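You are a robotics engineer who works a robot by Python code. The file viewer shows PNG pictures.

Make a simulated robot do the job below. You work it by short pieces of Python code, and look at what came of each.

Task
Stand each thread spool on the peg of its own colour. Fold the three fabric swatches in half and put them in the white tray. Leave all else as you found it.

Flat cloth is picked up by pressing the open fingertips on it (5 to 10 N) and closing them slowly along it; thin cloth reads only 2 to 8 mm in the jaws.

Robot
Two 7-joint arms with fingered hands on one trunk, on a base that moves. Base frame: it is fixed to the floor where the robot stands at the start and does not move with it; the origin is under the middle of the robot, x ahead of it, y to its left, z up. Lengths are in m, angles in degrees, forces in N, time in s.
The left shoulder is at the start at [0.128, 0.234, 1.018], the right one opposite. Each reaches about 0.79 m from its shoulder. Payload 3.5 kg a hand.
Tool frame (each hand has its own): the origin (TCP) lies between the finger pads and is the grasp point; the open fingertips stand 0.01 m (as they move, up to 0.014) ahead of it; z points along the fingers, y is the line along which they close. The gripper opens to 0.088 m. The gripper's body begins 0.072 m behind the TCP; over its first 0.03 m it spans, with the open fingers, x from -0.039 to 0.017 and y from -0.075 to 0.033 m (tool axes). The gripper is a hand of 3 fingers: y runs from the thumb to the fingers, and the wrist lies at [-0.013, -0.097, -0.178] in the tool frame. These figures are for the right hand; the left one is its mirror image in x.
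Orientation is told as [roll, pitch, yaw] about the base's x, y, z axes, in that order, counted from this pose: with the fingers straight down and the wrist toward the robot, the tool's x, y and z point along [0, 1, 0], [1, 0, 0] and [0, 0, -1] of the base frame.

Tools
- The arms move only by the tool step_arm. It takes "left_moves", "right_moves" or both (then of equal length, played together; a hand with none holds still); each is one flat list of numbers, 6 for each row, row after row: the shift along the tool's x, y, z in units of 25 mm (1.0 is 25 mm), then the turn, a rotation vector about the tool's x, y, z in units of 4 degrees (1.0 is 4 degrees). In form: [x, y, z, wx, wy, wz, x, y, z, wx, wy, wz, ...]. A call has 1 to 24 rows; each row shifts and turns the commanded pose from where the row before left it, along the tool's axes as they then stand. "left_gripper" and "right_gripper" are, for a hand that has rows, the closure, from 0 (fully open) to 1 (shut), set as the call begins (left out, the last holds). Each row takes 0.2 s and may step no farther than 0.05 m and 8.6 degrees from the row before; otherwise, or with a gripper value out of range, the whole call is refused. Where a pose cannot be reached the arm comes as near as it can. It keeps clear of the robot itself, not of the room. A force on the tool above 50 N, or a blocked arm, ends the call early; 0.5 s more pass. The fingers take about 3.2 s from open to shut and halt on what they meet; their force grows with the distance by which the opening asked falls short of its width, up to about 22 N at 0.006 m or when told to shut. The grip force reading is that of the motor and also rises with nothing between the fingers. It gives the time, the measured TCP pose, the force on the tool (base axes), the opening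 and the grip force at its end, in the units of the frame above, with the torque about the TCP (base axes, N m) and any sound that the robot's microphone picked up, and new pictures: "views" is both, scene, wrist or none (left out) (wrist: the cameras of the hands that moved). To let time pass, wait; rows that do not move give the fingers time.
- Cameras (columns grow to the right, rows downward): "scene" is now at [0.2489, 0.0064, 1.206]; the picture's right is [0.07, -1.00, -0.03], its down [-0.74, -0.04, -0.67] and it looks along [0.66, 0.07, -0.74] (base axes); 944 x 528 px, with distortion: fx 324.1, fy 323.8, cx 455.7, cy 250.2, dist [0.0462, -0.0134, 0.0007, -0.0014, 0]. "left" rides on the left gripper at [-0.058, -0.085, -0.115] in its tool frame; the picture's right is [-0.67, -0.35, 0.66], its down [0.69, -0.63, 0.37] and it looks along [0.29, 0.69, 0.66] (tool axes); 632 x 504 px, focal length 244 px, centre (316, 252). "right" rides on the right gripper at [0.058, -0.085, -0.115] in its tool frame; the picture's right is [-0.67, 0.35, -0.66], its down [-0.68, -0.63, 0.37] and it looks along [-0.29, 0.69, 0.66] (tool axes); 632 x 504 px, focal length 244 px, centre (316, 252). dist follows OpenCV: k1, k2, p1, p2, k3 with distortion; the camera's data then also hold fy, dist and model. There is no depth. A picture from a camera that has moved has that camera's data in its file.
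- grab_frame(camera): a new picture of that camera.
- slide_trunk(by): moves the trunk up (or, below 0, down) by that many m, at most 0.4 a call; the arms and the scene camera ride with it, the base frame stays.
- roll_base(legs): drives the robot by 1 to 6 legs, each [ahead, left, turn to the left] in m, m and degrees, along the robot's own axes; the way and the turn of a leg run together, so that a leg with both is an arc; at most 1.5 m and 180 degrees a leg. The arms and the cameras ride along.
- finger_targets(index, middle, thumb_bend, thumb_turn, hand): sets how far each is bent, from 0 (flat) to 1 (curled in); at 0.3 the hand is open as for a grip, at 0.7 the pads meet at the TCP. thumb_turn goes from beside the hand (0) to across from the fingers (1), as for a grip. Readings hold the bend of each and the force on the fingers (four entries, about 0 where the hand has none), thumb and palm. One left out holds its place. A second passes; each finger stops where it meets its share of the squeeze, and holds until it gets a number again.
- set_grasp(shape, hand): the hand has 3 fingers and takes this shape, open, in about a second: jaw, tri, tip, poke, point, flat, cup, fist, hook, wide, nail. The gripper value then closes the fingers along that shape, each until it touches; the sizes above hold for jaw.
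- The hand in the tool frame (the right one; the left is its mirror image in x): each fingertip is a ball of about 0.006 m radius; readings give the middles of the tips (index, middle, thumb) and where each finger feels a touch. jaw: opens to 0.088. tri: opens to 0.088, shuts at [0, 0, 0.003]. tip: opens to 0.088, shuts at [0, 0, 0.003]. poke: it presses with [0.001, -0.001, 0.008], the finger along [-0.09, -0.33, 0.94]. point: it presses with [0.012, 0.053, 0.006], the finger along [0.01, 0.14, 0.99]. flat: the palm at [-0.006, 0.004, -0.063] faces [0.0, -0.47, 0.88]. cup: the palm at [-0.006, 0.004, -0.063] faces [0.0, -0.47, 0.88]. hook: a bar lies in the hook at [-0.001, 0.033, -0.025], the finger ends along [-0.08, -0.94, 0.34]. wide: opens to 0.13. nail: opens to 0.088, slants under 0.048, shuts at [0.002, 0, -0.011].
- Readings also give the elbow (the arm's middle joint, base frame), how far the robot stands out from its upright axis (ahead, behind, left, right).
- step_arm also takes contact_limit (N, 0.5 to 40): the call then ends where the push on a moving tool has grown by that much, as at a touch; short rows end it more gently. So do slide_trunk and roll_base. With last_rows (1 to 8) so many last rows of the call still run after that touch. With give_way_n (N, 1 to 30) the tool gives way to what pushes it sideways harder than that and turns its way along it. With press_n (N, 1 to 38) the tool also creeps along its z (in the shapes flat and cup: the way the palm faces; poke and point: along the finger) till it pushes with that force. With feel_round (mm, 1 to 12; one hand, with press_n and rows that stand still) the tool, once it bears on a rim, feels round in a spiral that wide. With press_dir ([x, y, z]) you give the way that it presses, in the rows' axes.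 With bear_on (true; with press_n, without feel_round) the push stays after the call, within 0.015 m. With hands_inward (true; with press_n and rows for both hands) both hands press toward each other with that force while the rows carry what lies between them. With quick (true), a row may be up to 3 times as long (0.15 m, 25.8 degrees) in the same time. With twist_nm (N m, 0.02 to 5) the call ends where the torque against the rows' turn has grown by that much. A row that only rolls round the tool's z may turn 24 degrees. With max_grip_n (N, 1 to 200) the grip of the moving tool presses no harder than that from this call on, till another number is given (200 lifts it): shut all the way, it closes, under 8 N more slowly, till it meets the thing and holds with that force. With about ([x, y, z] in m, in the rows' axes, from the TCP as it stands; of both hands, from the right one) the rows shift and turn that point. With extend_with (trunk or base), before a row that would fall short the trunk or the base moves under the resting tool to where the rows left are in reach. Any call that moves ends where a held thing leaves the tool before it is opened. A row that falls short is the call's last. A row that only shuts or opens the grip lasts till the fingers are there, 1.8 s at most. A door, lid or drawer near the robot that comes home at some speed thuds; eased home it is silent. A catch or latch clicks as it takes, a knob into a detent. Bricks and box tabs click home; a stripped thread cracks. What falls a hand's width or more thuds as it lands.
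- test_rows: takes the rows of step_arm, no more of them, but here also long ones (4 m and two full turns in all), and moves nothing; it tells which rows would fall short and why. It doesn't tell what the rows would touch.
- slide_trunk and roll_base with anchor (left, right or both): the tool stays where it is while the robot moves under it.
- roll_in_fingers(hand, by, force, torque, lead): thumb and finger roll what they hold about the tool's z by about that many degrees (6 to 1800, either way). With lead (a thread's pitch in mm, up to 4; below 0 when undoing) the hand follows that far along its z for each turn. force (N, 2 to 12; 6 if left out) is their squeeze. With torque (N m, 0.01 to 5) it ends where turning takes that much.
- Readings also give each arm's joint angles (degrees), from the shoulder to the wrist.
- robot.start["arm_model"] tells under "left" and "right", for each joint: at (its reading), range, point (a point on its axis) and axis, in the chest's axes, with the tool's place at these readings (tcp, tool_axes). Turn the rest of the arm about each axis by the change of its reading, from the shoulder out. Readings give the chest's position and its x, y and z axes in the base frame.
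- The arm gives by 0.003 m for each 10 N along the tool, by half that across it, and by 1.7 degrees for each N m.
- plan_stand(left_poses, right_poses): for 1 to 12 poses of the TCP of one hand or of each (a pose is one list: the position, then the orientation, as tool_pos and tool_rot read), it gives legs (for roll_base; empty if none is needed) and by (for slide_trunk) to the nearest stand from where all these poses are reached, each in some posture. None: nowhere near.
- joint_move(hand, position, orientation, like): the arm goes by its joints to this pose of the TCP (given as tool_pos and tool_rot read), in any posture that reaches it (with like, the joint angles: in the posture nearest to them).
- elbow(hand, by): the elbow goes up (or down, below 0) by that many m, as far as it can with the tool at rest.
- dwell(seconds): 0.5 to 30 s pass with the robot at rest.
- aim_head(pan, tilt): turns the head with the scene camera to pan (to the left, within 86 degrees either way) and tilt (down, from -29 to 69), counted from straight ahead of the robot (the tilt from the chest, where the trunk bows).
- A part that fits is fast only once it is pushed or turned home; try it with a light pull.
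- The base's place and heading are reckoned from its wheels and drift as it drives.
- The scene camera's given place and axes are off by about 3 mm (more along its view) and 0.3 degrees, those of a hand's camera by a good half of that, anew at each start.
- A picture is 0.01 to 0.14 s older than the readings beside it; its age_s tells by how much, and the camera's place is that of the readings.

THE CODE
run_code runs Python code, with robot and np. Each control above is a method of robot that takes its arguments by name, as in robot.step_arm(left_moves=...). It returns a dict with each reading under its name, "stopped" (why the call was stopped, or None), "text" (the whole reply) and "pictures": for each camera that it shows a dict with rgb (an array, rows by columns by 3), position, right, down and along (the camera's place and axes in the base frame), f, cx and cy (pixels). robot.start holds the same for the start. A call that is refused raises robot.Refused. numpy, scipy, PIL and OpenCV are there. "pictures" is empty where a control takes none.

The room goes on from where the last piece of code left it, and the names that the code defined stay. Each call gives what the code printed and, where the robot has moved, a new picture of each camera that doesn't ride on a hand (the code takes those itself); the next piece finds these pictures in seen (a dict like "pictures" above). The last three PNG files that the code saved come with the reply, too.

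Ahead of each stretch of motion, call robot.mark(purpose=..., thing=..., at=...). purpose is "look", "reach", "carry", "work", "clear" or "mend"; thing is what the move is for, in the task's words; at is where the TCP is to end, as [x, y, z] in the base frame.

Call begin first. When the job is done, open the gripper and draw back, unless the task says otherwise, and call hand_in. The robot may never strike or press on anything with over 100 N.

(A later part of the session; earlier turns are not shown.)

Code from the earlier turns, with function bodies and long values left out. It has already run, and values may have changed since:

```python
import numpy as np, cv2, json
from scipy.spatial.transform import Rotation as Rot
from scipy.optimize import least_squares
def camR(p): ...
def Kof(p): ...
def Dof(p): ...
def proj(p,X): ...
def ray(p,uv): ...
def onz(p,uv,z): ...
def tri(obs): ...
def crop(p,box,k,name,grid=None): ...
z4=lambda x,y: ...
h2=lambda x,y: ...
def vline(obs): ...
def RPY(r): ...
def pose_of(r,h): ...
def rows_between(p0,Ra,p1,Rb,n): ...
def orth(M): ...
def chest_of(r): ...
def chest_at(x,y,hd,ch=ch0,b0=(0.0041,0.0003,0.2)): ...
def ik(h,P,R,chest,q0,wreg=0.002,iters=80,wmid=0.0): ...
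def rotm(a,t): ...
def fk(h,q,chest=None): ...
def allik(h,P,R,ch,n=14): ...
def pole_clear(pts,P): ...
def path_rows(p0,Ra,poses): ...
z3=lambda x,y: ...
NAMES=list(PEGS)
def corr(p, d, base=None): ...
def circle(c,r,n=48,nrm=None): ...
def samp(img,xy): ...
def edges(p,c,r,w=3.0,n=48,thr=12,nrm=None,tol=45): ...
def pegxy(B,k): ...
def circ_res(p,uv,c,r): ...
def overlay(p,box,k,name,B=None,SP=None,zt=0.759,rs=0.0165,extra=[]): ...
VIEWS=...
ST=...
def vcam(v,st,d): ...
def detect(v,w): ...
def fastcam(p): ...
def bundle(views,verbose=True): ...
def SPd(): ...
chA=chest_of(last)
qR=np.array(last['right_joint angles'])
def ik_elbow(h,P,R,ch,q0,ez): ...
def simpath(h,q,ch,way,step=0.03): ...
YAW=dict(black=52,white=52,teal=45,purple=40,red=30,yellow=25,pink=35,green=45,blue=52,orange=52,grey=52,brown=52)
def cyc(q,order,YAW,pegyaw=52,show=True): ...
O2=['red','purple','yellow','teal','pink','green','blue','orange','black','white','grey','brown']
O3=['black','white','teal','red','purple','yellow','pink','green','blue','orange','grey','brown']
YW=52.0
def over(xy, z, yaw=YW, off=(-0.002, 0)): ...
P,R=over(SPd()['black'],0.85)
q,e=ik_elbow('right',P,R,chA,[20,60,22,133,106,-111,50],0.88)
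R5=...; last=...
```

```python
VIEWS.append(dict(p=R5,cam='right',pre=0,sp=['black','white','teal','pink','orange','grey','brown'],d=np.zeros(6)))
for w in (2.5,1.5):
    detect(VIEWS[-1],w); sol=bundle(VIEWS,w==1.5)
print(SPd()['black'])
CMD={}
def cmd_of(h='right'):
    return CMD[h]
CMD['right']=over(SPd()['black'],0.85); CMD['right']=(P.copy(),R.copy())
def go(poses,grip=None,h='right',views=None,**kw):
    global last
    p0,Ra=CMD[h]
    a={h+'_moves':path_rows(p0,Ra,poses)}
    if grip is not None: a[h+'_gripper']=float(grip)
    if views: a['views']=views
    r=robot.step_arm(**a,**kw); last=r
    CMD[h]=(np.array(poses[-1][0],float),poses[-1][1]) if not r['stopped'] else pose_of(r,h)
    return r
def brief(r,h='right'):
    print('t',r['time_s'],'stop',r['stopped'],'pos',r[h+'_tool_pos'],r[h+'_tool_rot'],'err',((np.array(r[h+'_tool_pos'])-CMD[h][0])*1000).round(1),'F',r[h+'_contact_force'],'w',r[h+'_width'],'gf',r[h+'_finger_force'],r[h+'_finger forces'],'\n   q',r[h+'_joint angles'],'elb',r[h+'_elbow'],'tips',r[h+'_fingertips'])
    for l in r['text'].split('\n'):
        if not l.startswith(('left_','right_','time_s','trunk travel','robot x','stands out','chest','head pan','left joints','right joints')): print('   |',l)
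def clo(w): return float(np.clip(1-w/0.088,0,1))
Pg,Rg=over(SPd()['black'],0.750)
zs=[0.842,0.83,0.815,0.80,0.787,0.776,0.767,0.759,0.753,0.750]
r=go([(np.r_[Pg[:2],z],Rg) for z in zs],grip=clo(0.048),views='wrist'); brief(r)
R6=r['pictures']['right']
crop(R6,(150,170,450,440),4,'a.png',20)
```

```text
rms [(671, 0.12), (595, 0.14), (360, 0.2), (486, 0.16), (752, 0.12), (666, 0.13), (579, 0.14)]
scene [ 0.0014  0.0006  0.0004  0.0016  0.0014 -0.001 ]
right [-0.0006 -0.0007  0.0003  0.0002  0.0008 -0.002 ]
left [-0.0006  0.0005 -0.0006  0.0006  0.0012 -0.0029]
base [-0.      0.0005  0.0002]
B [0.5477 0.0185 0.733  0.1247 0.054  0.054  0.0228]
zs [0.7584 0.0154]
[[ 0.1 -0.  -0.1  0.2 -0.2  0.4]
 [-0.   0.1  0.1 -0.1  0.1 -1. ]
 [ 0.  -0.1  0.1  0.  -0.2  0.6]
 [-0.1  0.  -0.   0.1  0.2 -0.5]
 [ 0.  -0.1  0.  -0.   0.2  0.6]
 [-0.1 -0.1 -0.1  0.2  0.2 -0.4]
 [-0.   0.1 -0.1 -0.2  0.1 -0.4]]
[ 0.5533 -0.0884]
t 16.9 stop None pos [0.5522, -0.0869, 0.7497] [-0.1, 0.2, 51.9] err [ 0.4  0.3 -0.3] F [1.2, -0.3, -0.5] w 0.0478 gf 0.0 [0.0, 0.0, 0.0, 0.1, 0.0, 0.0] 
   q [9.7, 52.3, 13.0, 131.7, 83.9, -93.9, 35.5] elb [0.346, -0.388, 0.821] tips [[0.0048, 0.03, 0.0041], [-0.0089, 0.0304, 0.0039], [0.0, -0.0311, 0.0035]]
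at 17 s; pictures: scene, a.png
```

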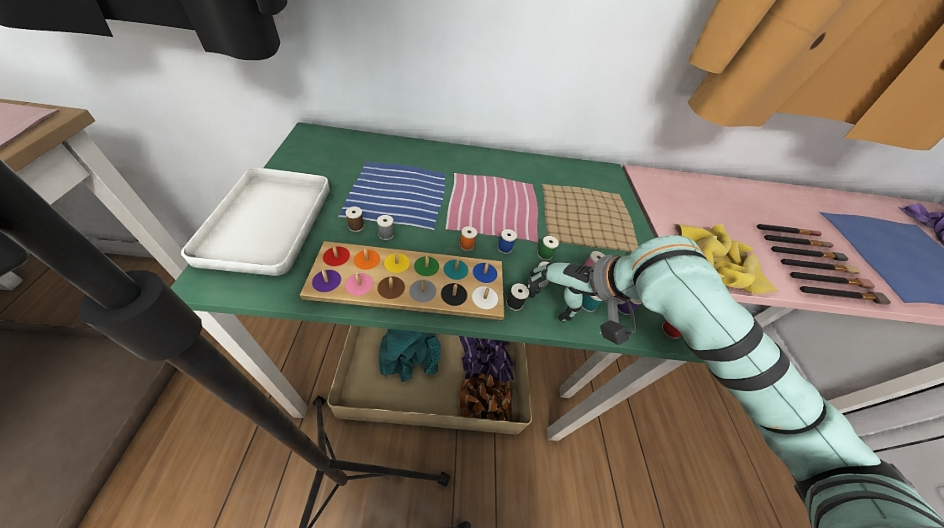

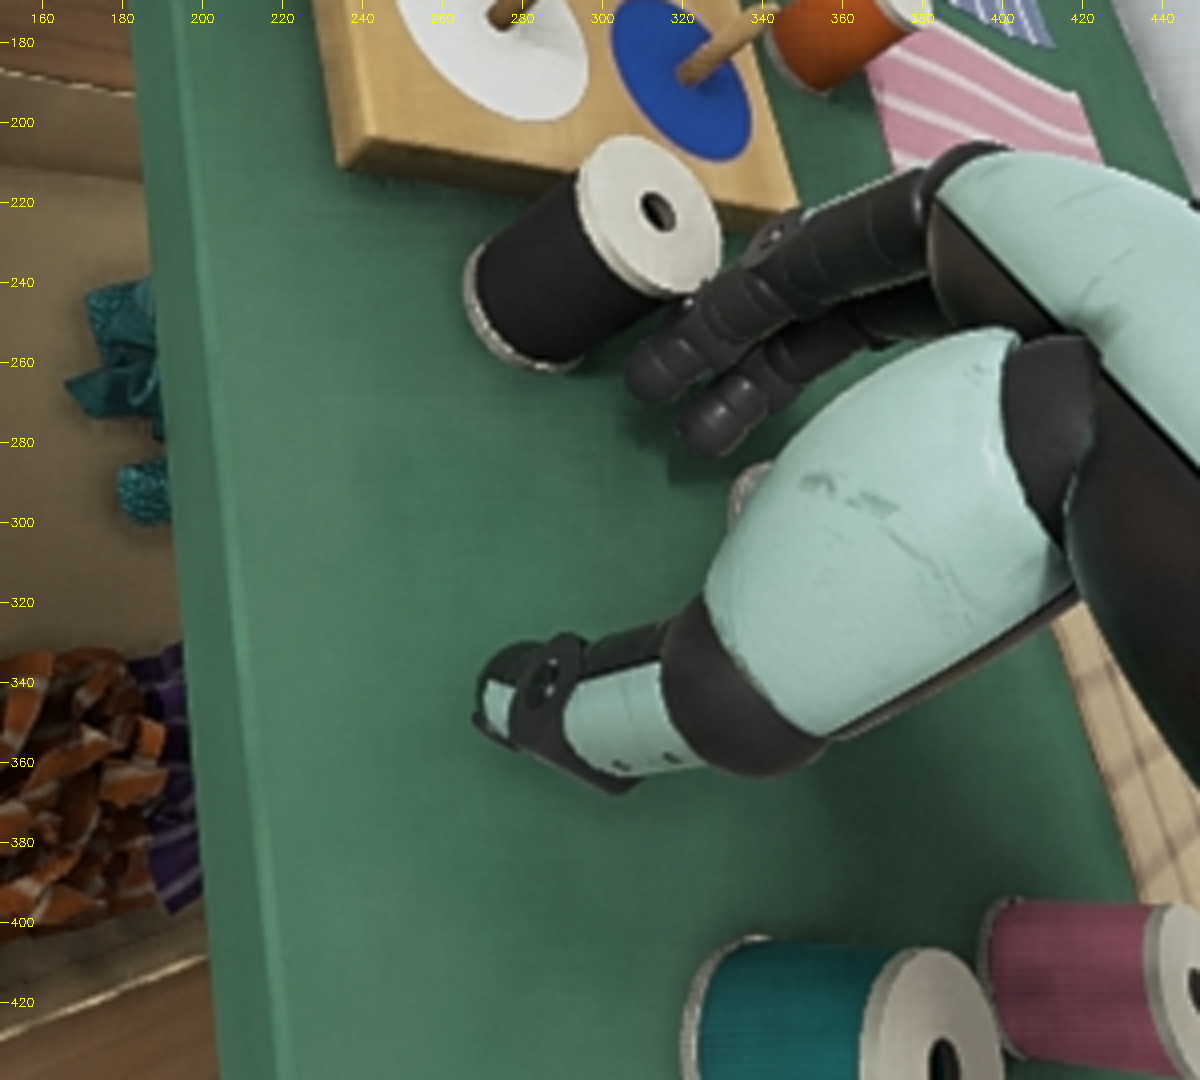

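```python
print(r['text'])
S6=seen['scene']
def rc(p): return corr(p,ST['right'])
def sc(p): return corr(p,ST['scene'])
X,res=tri([(rc(R6),(150+659/4-.5,170+212/4-.5)),(sc(S6),(520,290))]); print(X,res)
def fitcirc(c,X0,r,freez=False,w=3,thr=25,n=48,fixr=True):
    X=np.array(X0,float)
    for ww in (w,2,1.5):
        e=edges(c,X,r,w=ww,n=n,thr=thr)
        if len(e)<10: return None,len(e),9
        f=lambda x: circ_res(c,e,np.r_[x[:2],x[2] if freez else X[2]],r)
        s=least_squares(f,X if freez else X[:2],loss='cauchy',f_scale=0.4,x_scale=1e-3)
        X=np.r_[s.x[:2],s.x[2] if freez else X[2]]
    return X,len(e),round(float(np.median(np.abs(s.fun))),2)
X0=onz(rc(R6),[(150+659/4-.5,170+212/4-.5)],ST['zs'][0])[0]
Xb=fitcirc(rc(R6),X0,0.0152); print(Xb, fitcirc(rc(R6),X0,0.0152,True), fitcirc(sc(S6),X0,0.0154))
print('in tool',Rg.T@(Xb[0]-Pg))
overlay(sc(S6),(440,210,640,350),7,'b.png',ST['B'],SPd(),*ST['zs'],extra=[circle(Xb[0],0.015)])
overlay(rc(R6),(200,100,420,320),5,'a.png',ST['B'],SPd(),*ST['zs'],extra=[circle(Xb[0],0.015),circle(Xb[0]-[0,0,0.039],0.015)])
```

```text
time_s: 16.9
left_tool_pos: [0.1216, 0.6448, 0.8846]
left_tool_rot: [-0.2, 0.1, 74.4]
left_contact_force: [-0.1, 1.4, 0.3]
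left_wrist_torque: [-0.09, 0.13, 0.0]
left_width: 0.0876
left_finger_force: 0.1
left_shape: jaw
left_bend: [0.3, 0.3, 0.3, 0.97]
left_finger forces: [0.0, 0.0, 0.0, 0.0, 0.1, 0.0]
left_fingertips: [[-0.0053, 0.0492, 0.0025], [0.0088, 0.0502, 0.0028], [-0.0002, -0.0502, 0.0012]]
left_joint angles: [68.3, 131.2, -65.6, 123.3, 90.4, -60.8, 92.8]
left_elbow: [-0.167, 0.443, 1.162]
right_tool_pos: [0.5522, -0.0869, 0.7497]
right_tool_rot: [-0.1, 0.2, 51.9]
right_contact_force: [1.2, -0.3, -0.5]
right_wrist_torque: [0.08, 0.2, 0.32]
right_width: 0.0478
right_finger_force: 0.0
right_shape: jaw
right_bend: [0.48, 0.49, 0.48, 1.0]
right_finger forces: [0.0, 0.0, 0.0, 0.1, 0.0, 0.0]
right_fingertips: [[0.0048, 0.03, 0.0041], [-0.0089, 0.0304, 0.0039], [0.0, -0.0311, 0.0035]]
right_joint angles: [9.7, 52.3, 13.0, 131.7, 83.9, -93.9, 35.5]
right_elbow: [0.346, -0.388, 0.821]
right joints allow a turn about the tool's z of: [60.0, -270.0]
trunk travel left (down, up): [-0.107, 0.348]
robot x, y, heading: [0.0049, -0.0261, 29.4]
stands out: [0.5, 0.26, 0.58, 0.56]
chest position: [0.0654, 0.0052, 1.017]
chest axes: [[0.8258, 0.468, -0.3147], [-0.4931, 0.87, -0.0003], [0.2737, 0.1554, 0.9492]]
head pan, tilt: [-19.9, 32.0]
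[ 0.5592 -0.0364  0.7595] [array([-0.1, -0. ]), array([ 0., -0.])]
(array([ 0.5604, -0.0356,  0.7584]), 38, 0.21) (array([ 0.5615, -0.0348,  0.7573]), 40, 0.18) (array([ 0.5583, -0.036 ,  0.7584]), 48, 0.13)
in tool [ 0.025   0.0459 -0.0084]
at 17 s; pictures: b.png, a.png
```

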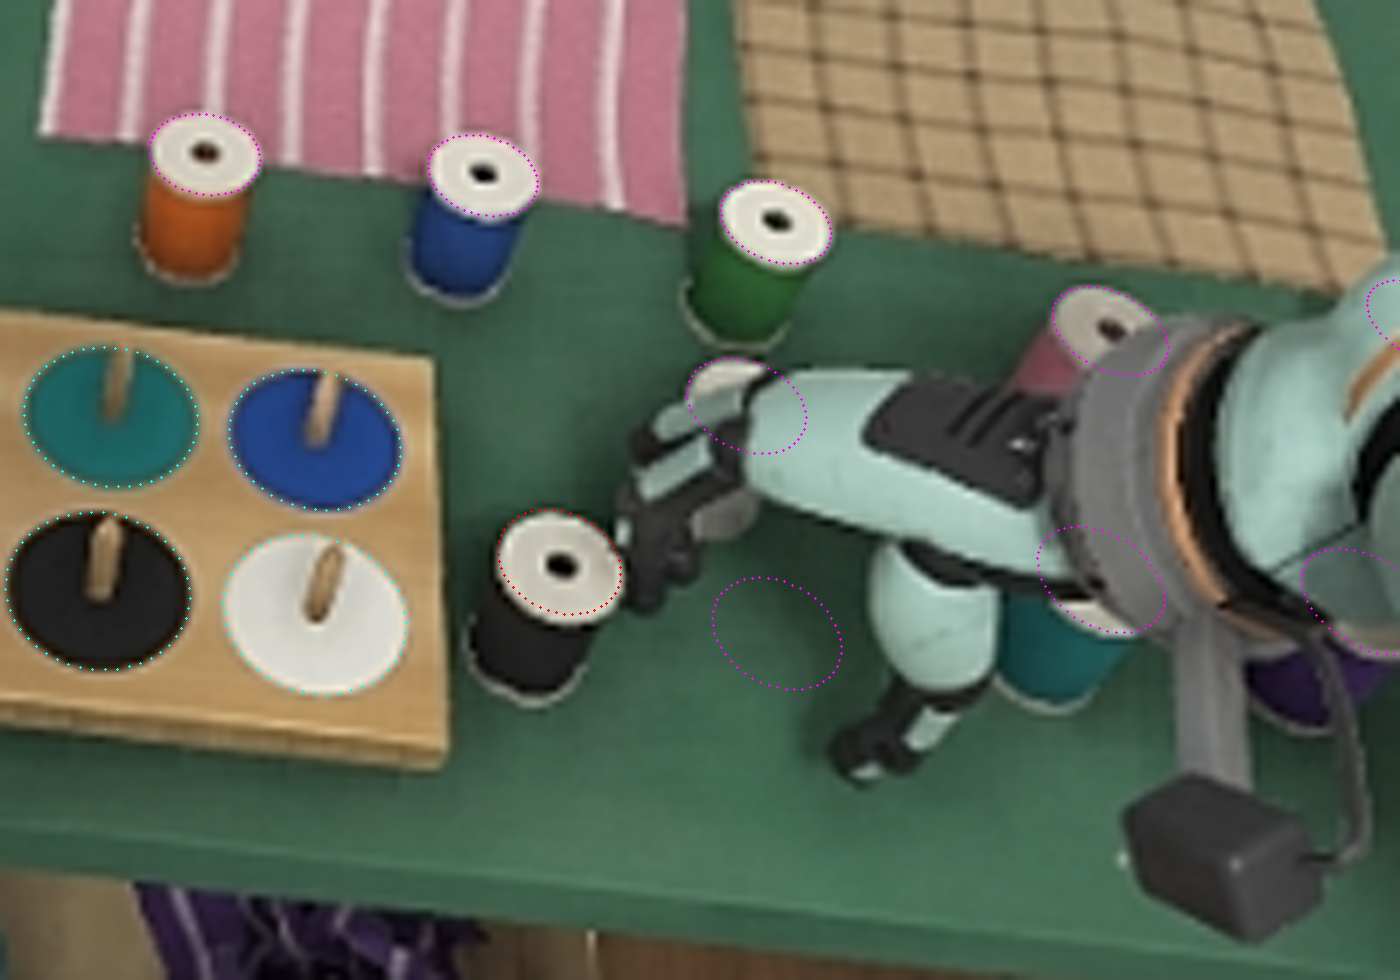

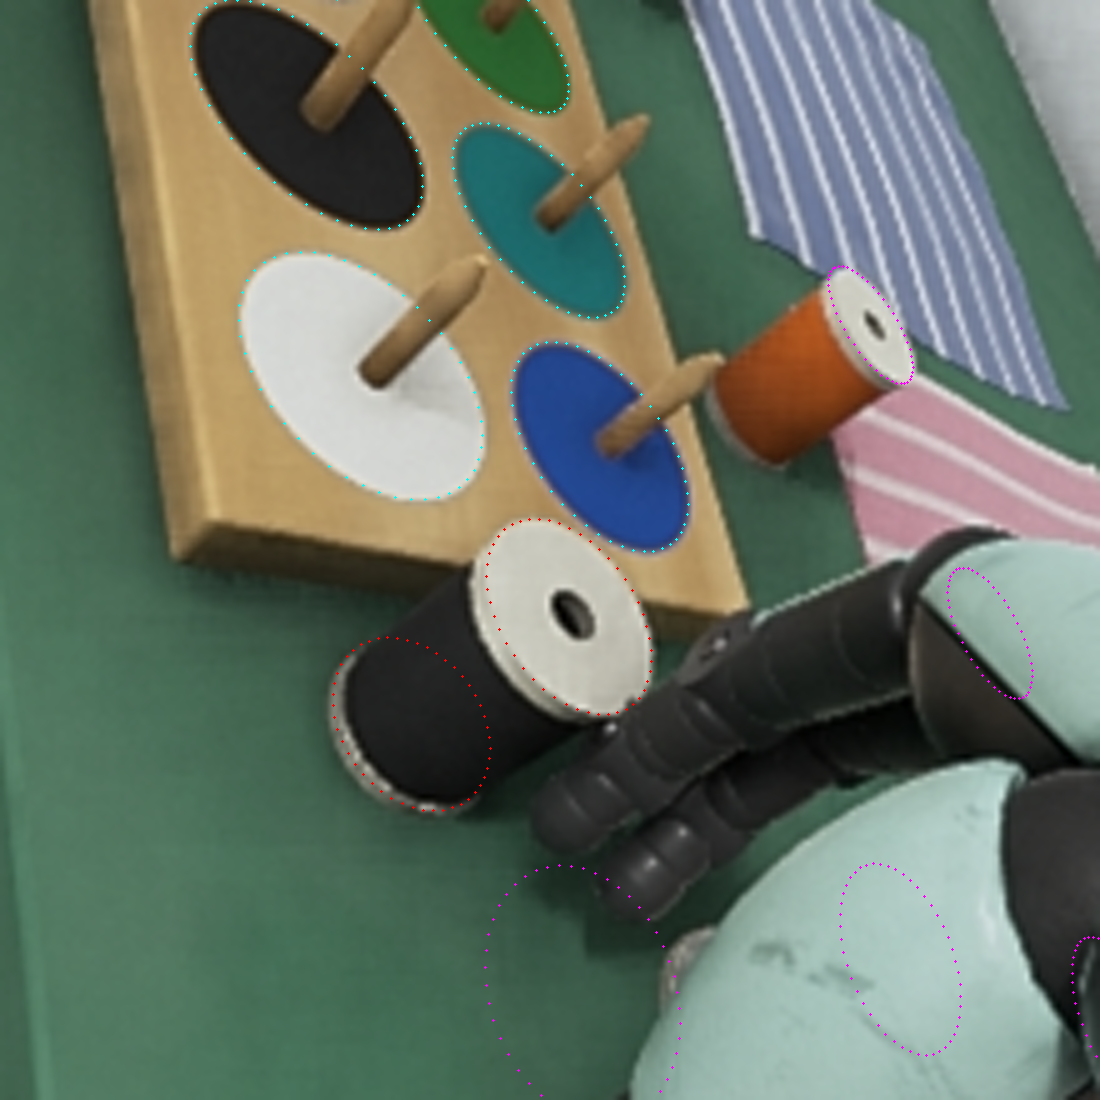

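```python
VIEWS.append(dict(p=R6,cam='right',pre=0,sp=[],d=np.zeros(6)))
for w in (2.5,1.5):
    detect(VIEWS[-1],w); sol=bundle(VIEWS,w==1.5)
cw=vcam(VIEWS[-1],ST,VIEWS[-1]['d'])
Xb=fitcirc(cw,X0*[1,1,0]+[0,0,ST['zs'][0]],0.015); print(Xb,fitcirc(sc(S6),Xb[0],0.0154))
CUR=SPd(); CUR={k:v.copy() for k,v in CUR.items()}; CUR['black']=Xb[0][:2]
from scipy.interpolate import CubicSpline
def smooth_path(pts,rots,vmax=0.03,acc=0.008,v0=0.0,v1=0.0,rad=0.025,nmax=24,wmax=6.0):
    # polyline with rounded corners, sampled with a trapezoid speed profile (m per row); rots: list of (fraction,R)
    pts=[np.array(p,float) for p in pts]; D=[pts[0]]
    for i in range(1,len(pts)-1):
        a,b,c=pts[i-1],pts[i],pts[i+1]; la,lc=np.linalg.norm(a-b),np.linalg.norm(c-b)
        ri=rad[i-1] if np.ndim(rad) else rad
        ra=min(ri,la*(0.5 if i>1 else 0.9)); rc_=min(ri,lc*(0.5 if i<len(pts)-2 else 0.9))
        A=b+(a-b)/la*ra; C=b+(c-b)/lc*rc_
        D+= [(1-t)**2*A+2*t*(1-t)*b+t*t*C for t in np.linspace(0,1,12)]
    D.append(pts[-1]); D=np.array(D); s=np.r_[0,np.cumsum(np.linalg.norm(np.diff(D,axis=0),axis=1))]; L=s[-1]
    g=np.linspace(0,L,400); v=np.minimum(vmax,np.minimum(np.sqrt(v0**2+2*acc*g+1e-7),np.sqrt(v1**2+2*acc*(L-g)+1e-7)))
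    t=np.r_[0,np.cumsum(2*np.diff(g)/(v[1:]+v[:-1]))]
    from scipy.spatial.transform import Slerp
    fr=[f for f,_ in rots]; Rs=[R for _,R in rots]
    if fr[0]>0: fr=[0]+fr; Rs=[Rs[0]]+Rs
    if fr[-1]<1: fr=fr+[1]; Rs=Rs+[Rs[-1]]
    sl=Slerp(fr,Rot.from_matrix(np.array(Rs)))
    n=min(nmax,int(np.ceil(t[-1])))
    while True:
        si=np.interp(np.arange(0,n+1)/n*t[-1],t,g); Rr=sl(np.clip(si/L,0,1))
        if np.degrees((Rr[:-1].inv()*Rr[1:]).magnitude()).max()<=wmax or n>=nmax: break
        n+=1
    return [(np.array([np.interp(x,s,D[:,k]) for k in range(3)]),Rr[i].as_matrix()) for i,x in enumerate(si)][1:]
ZG=0.750
def see_spool(r,k):
    # where the spool's top is, in the tool frame, from the wrist picture at the grasp pose
    p=r['pictures']['right']; c=rc(p); Pt,Rt=pose_of(r,'right')
    X,n,m=fitcirc(c,np.r_[CUR[k],ST['zs'][0]],0.015,w=4)
    return (None if X is None else Rt.T@(X-Pt)),n,m
P1,R1=over(CUR['black'],ZG); p0=CMD['right'][0]
robot.mark(purpose='mend',thing='black thread spool (it shifted 5 cm)',at=[float(x) for x in P1])
back=p0-R1@[0.001,0.002,0]
r=go(smooth_path([p0,np.r_[back[:2],0.792],np.r_[P1[:2],0.792],P1],[(0,R1),(1,R1)],vmax=0.018,acc=0.006,rad=0.015),views='wrist'); brief(r)
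R7=r['pictures']['right']; print(see_spool(r,'black'))
overlay(rc(R7),(200,170,420,400),5,'a.png',ST['B'],CUR,ST['zs'][0],0.015)
```

```text
rms [(671, 0.12), (595, 0.14), (360, 0.2), (486, 0.16), (752, 0.13), (666, 0.13), (579, 0.14), (282, 0.12)]
scene [ 0.0014  0.0005  0.0004  0.0015  0.0015 -0.0009]
right [-0.0007 -0.0008  0.0003 -0.0002  0.0003 -0.0019]
left [-0.0007  0.0004 -0.0006  0.0006  0.0013 -0.0028]
base [0.     0.0005 0.0002]
B [0.5479 0.0186 0.7332 0.1249 0.054  0.054  0.0228]
zs [0.7585 0.0154]
[[ 0.  -0.  -0.1  0.2 -0.2  0.4]
 [-0.   0.2  0.1  0.   0.1 -1. ]
 [ 0.  -0.1  0.1  0.  -0.1  0.5]
 [-0.1  0.  -0.   0.1  0.2 -0.4]
 [ 0.  -0.1  0.1 -0.1  0.2  0.6]
 [-0.  -0.  -0.1  0.2  0.2 -0.4]
 [ 0.1  0.1 -0.  -0.1  0.1 -0.3]
 [-0.2 -0.1 -0.  -0.2 -0.1 -0.1]]
(array([ 0.56  , -0.0355,  0.7585]), 41, 0.19) (array([ 0.5584, -0.0359,  0.7585]), 48, 0.13)
t 19.6 stop None pos [0.5579, -0.0341, 0.7502] [-0.1, 0.2, 51.9] err [-0.5  0.2  0.2] F [0.5, -0.3, 0.3] w 0.0478 gf 0.1 [0.0, 0.0, 0.1, 0.1, 0.1, 0.0] 
   q [20.7, 53.0, 1.1, 129.8, 79.1, -95.5, 44.3] elb [0.387, -0.357, 0.821] tips [[0.0048, 0.03, 0.0041], [-0.0089, 0.0304, 0.0039], [0.0, -0.0311, 0.0035]]
(array([-0.0025, -0.0001, -0.0083]), 30, 0.16)
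at 20 s; pictures: scene, a.png
```

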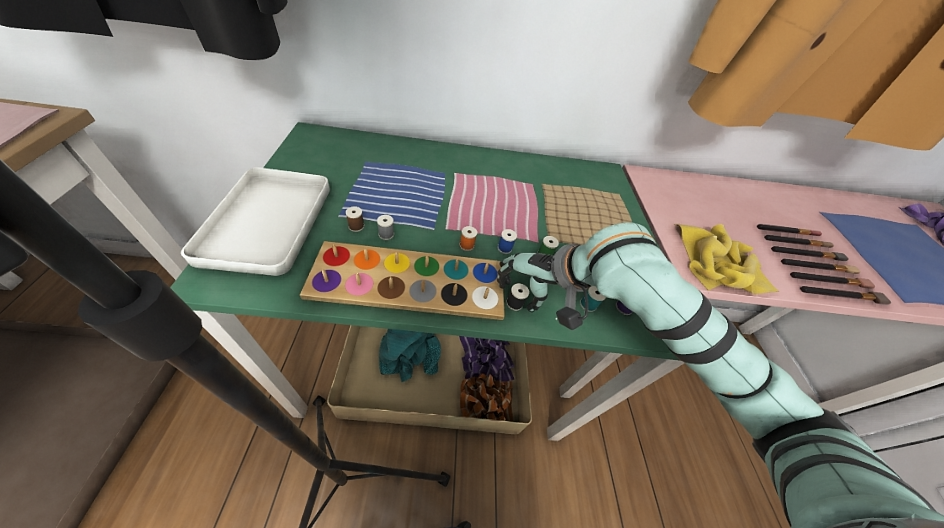

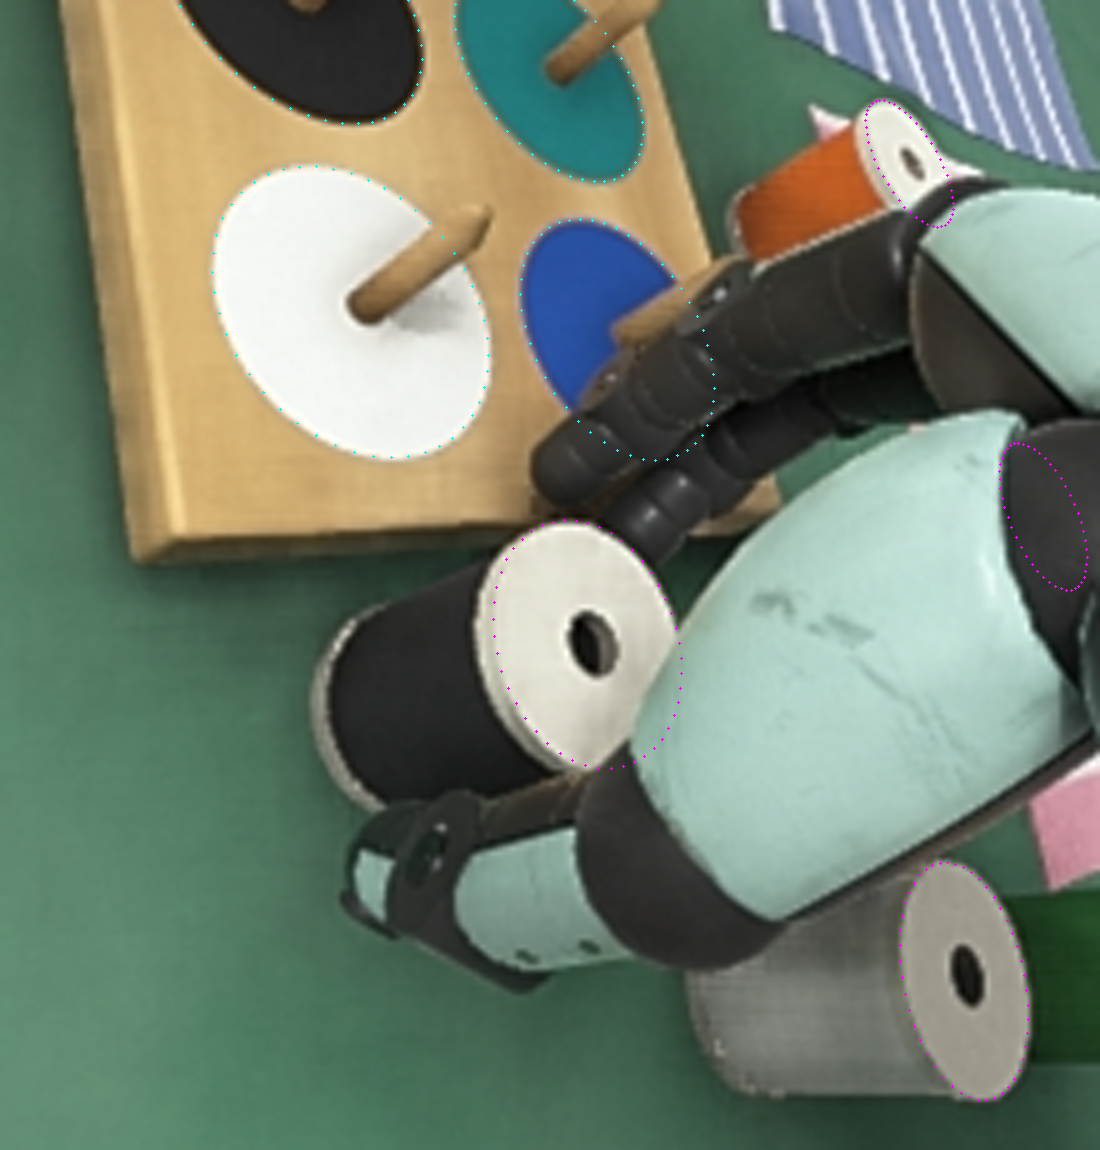

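```python
robot.mark(purpose='reach',thing='black thread spool',at=[float(x) for x in P1])
r=go([CMD['right']],grip=1.0,max_grip_n=8,views='wrist'); brief(r)
R8=r['pictures']['right']; print(see_spool(r,'black'))
overlay(rc(R8),(240,230,380,370),8,'a.png',None,CUR,ST['zs'][0],0.015,extra=[circle([*CUR['black'],0.7195],0.015),circle([*CUR['black'],0.7585],0.0038,20)])
```

```text
t 21.5 stop None pos [0.5587, -0.0345, 0.7499] [-0.1, 0.2, 51.9] err [ 0.3 -0.2 -0.1] F [-0.4, -0.1, -0.2] w 0.0211 gf 8.0 [6.0, 2.8, 0.0, 0.0, 8.6, 0.1] 
   q [20.7, 53.0, 1.2, 129.7, 79.1, -95.3, 44.1] elb [0.387, -0.357, 0.821] tips [[0.0048, 0.0147, 0.0034], [-0.0086, 0.0152, 0.0027], [-0.0001, -0.0196, 0.0037]]
(array([-0.0016, -0.0002, -0.0086]), 24, 0.21)
at 22 s; pictures: scene, a.png
```

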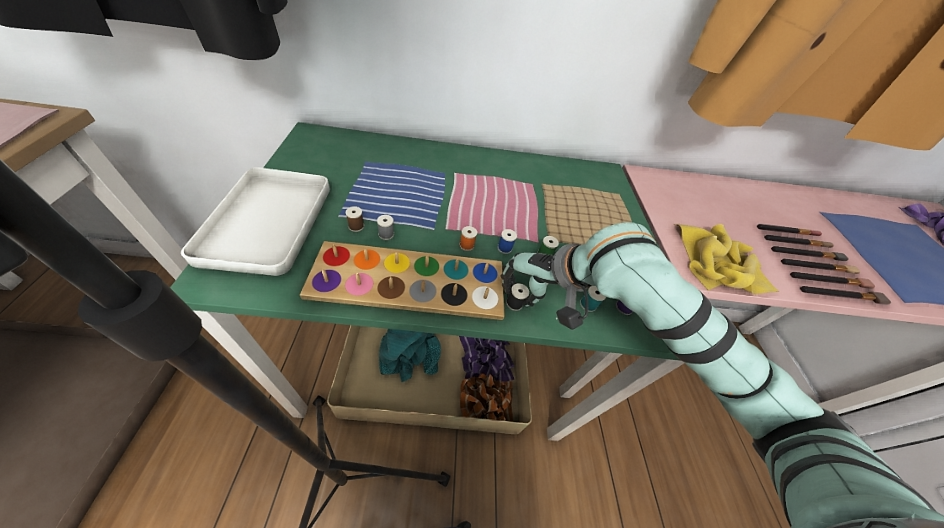

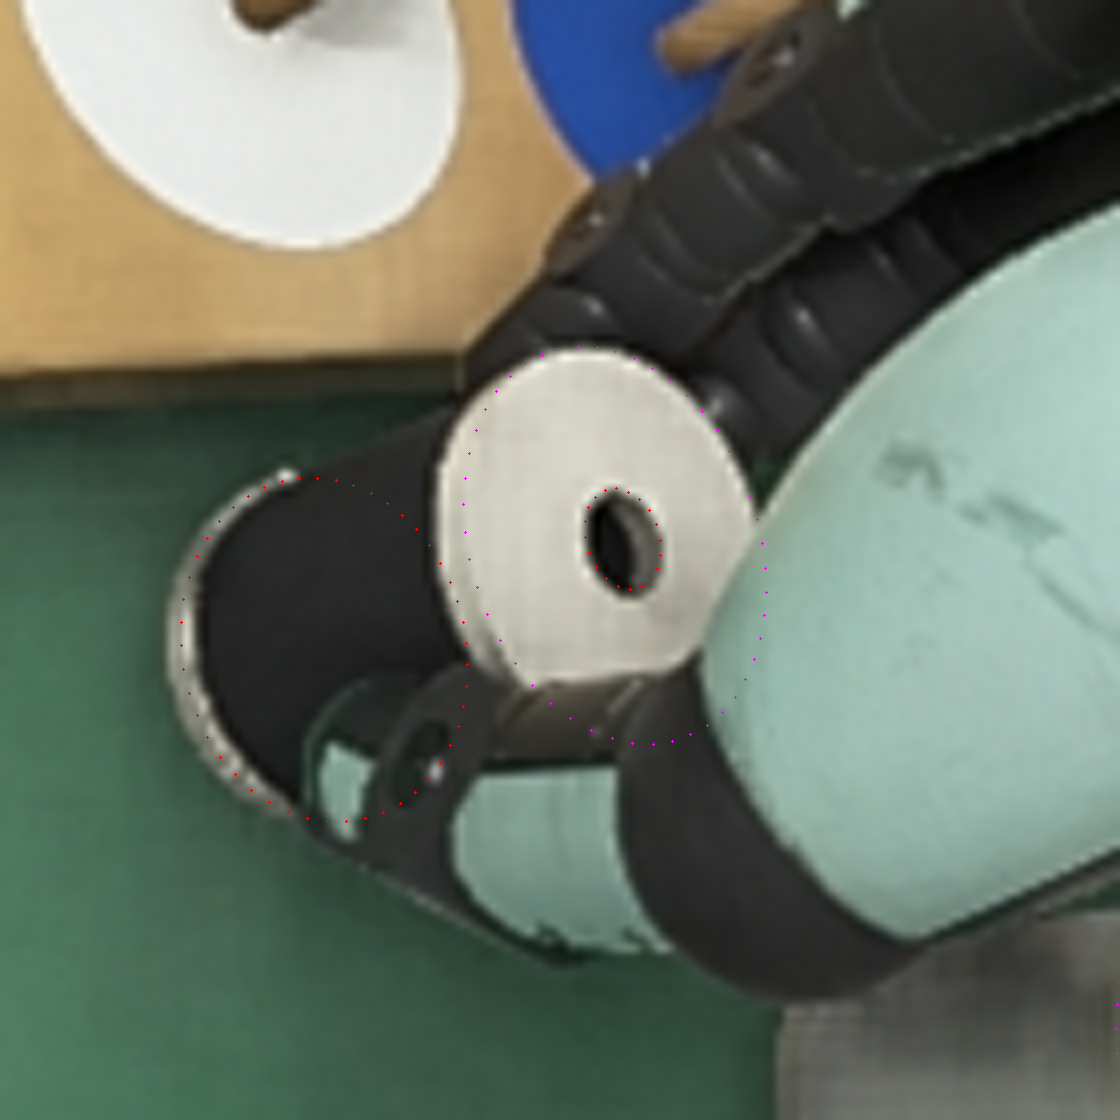

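```python
ZT=0.718; ZH=0.803; ZC=0.818
off=see_spool(r,'black')[0]
G=pegxy(ST['B'],'black'); P2,R2=over(G[:2],ZH,off=off); p0=CMD['right'][0]
robot.mark(purpose='carry',thing='black thread spool to the black peg',at=[float(P2[0]),float(P2[1]),0.765])
r=go(smooth_path([p0,np.r_[p0[:2],ZC],np.r_[P2[:2],ZC],P2],[(0,R2),(1,R2)],vmax=0.025,acc=0.007,rad=[0.018,0.015]),views='wrist'); brief(r)
R9=r['pictures']['right']; Pt,Rt=pose_of(r,'right')
top=Pt+Rt@off
overlay(rc(R9),(220,230,380,390),7,'a.png',ST['B'],None,extra=[circle(top,0.015),circle(top-[0,0,0.0405],0.015),circle(top,0.0038,20),circle(G,0.003,16),circle(G+[0,0,0.024],0.003,16),[G+[0,0,0.030]]])
```

```text
t 24.2 stop None pos [0.5396, 0.0736, 0.8029] [-0.1, 0.2, 51.9] err [-0.4  0.3 -0.1] F [0.1, 0.1, -0.1] w 0.0192 gf 7.6 [6.5, 2.5, 0.1, 0.1, 8.9, 0.0] 
   q [48.4, 52.1, -20.5, 128.2, 81.9, -108.0, 69.6] elb [0.472, -0.269, 0.856] tips [[0.0048, 0.0149, 0.004], [-0.0088, 0.0146, 0.0038], [-0.0001, -0.0196, 0.0037]]
at 24 s; pictures: scene, a.png
```

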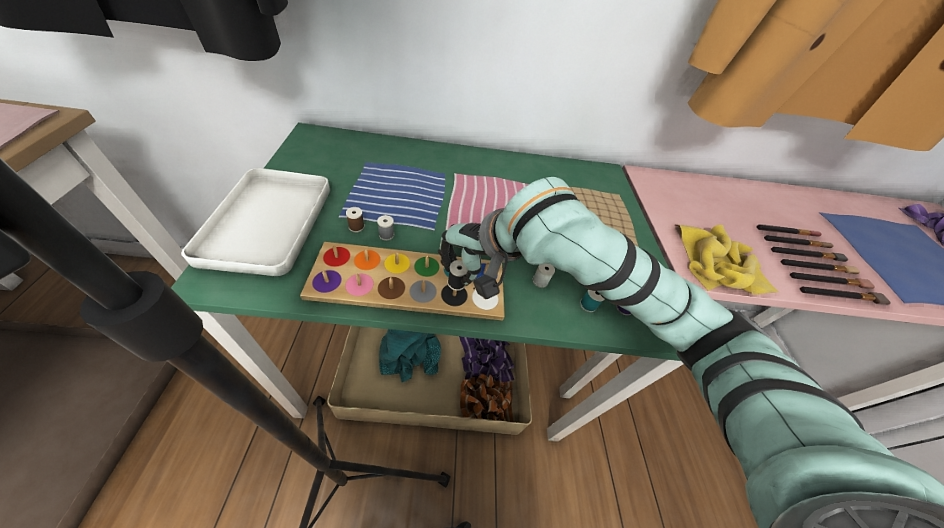

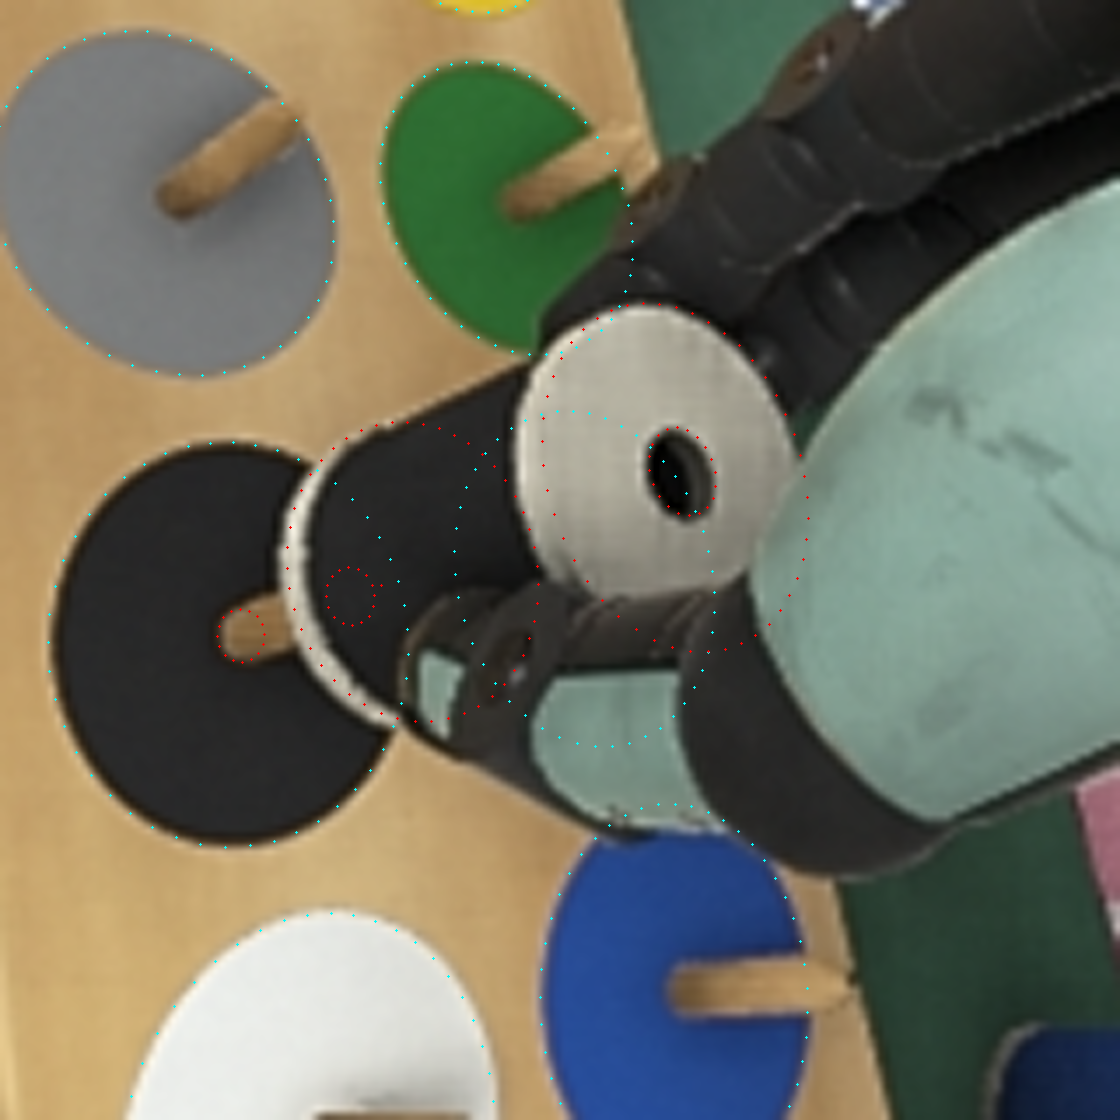

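```python
ZS=0.7655
r=go([(np.r_[P2[:2],z],R2) for z in (0.798,0.793,0.788,0.783,0.778,0.773,0.769,ZS)],contact_limit=6,views='wrist'); brief(r)
R10=r['pictures']['right']; Pt,Rt=pose_of(r,'right')
top=Pt+Rt@off
overlay(rc(R10),(220,230,380,390),7,'a.png',ST['B'],None,extra=[circle(G+[0,0,0.0405],0.015),circle(G,0.015),circle(G+[0,0,0.0405],0.0038,20)])
```

```text
t 26.2 stop None pos [0.5402, 0.0733, 0.7656] [-0.1, 0.2, 51.9] err [ 0.2 -0.   0.1] F [1.9, 1.4, 1.2] w 0.0192 gf 7.6 [6.9, 3.1, 0.0, 0.0, 8.4, 0.0] 
   q [43.1, 48.9, -20.9, 126.8, 74.1, -103.7, 64.3] elb [0.453, -0.273, 0.829] tips [[0.0048, 0.0149, 0.004], [-0.0088, 0.0146, 0.0038], [-0.0001, -0.0196, 0.0037]]
at 26 s; pictures: scene, a.png
```

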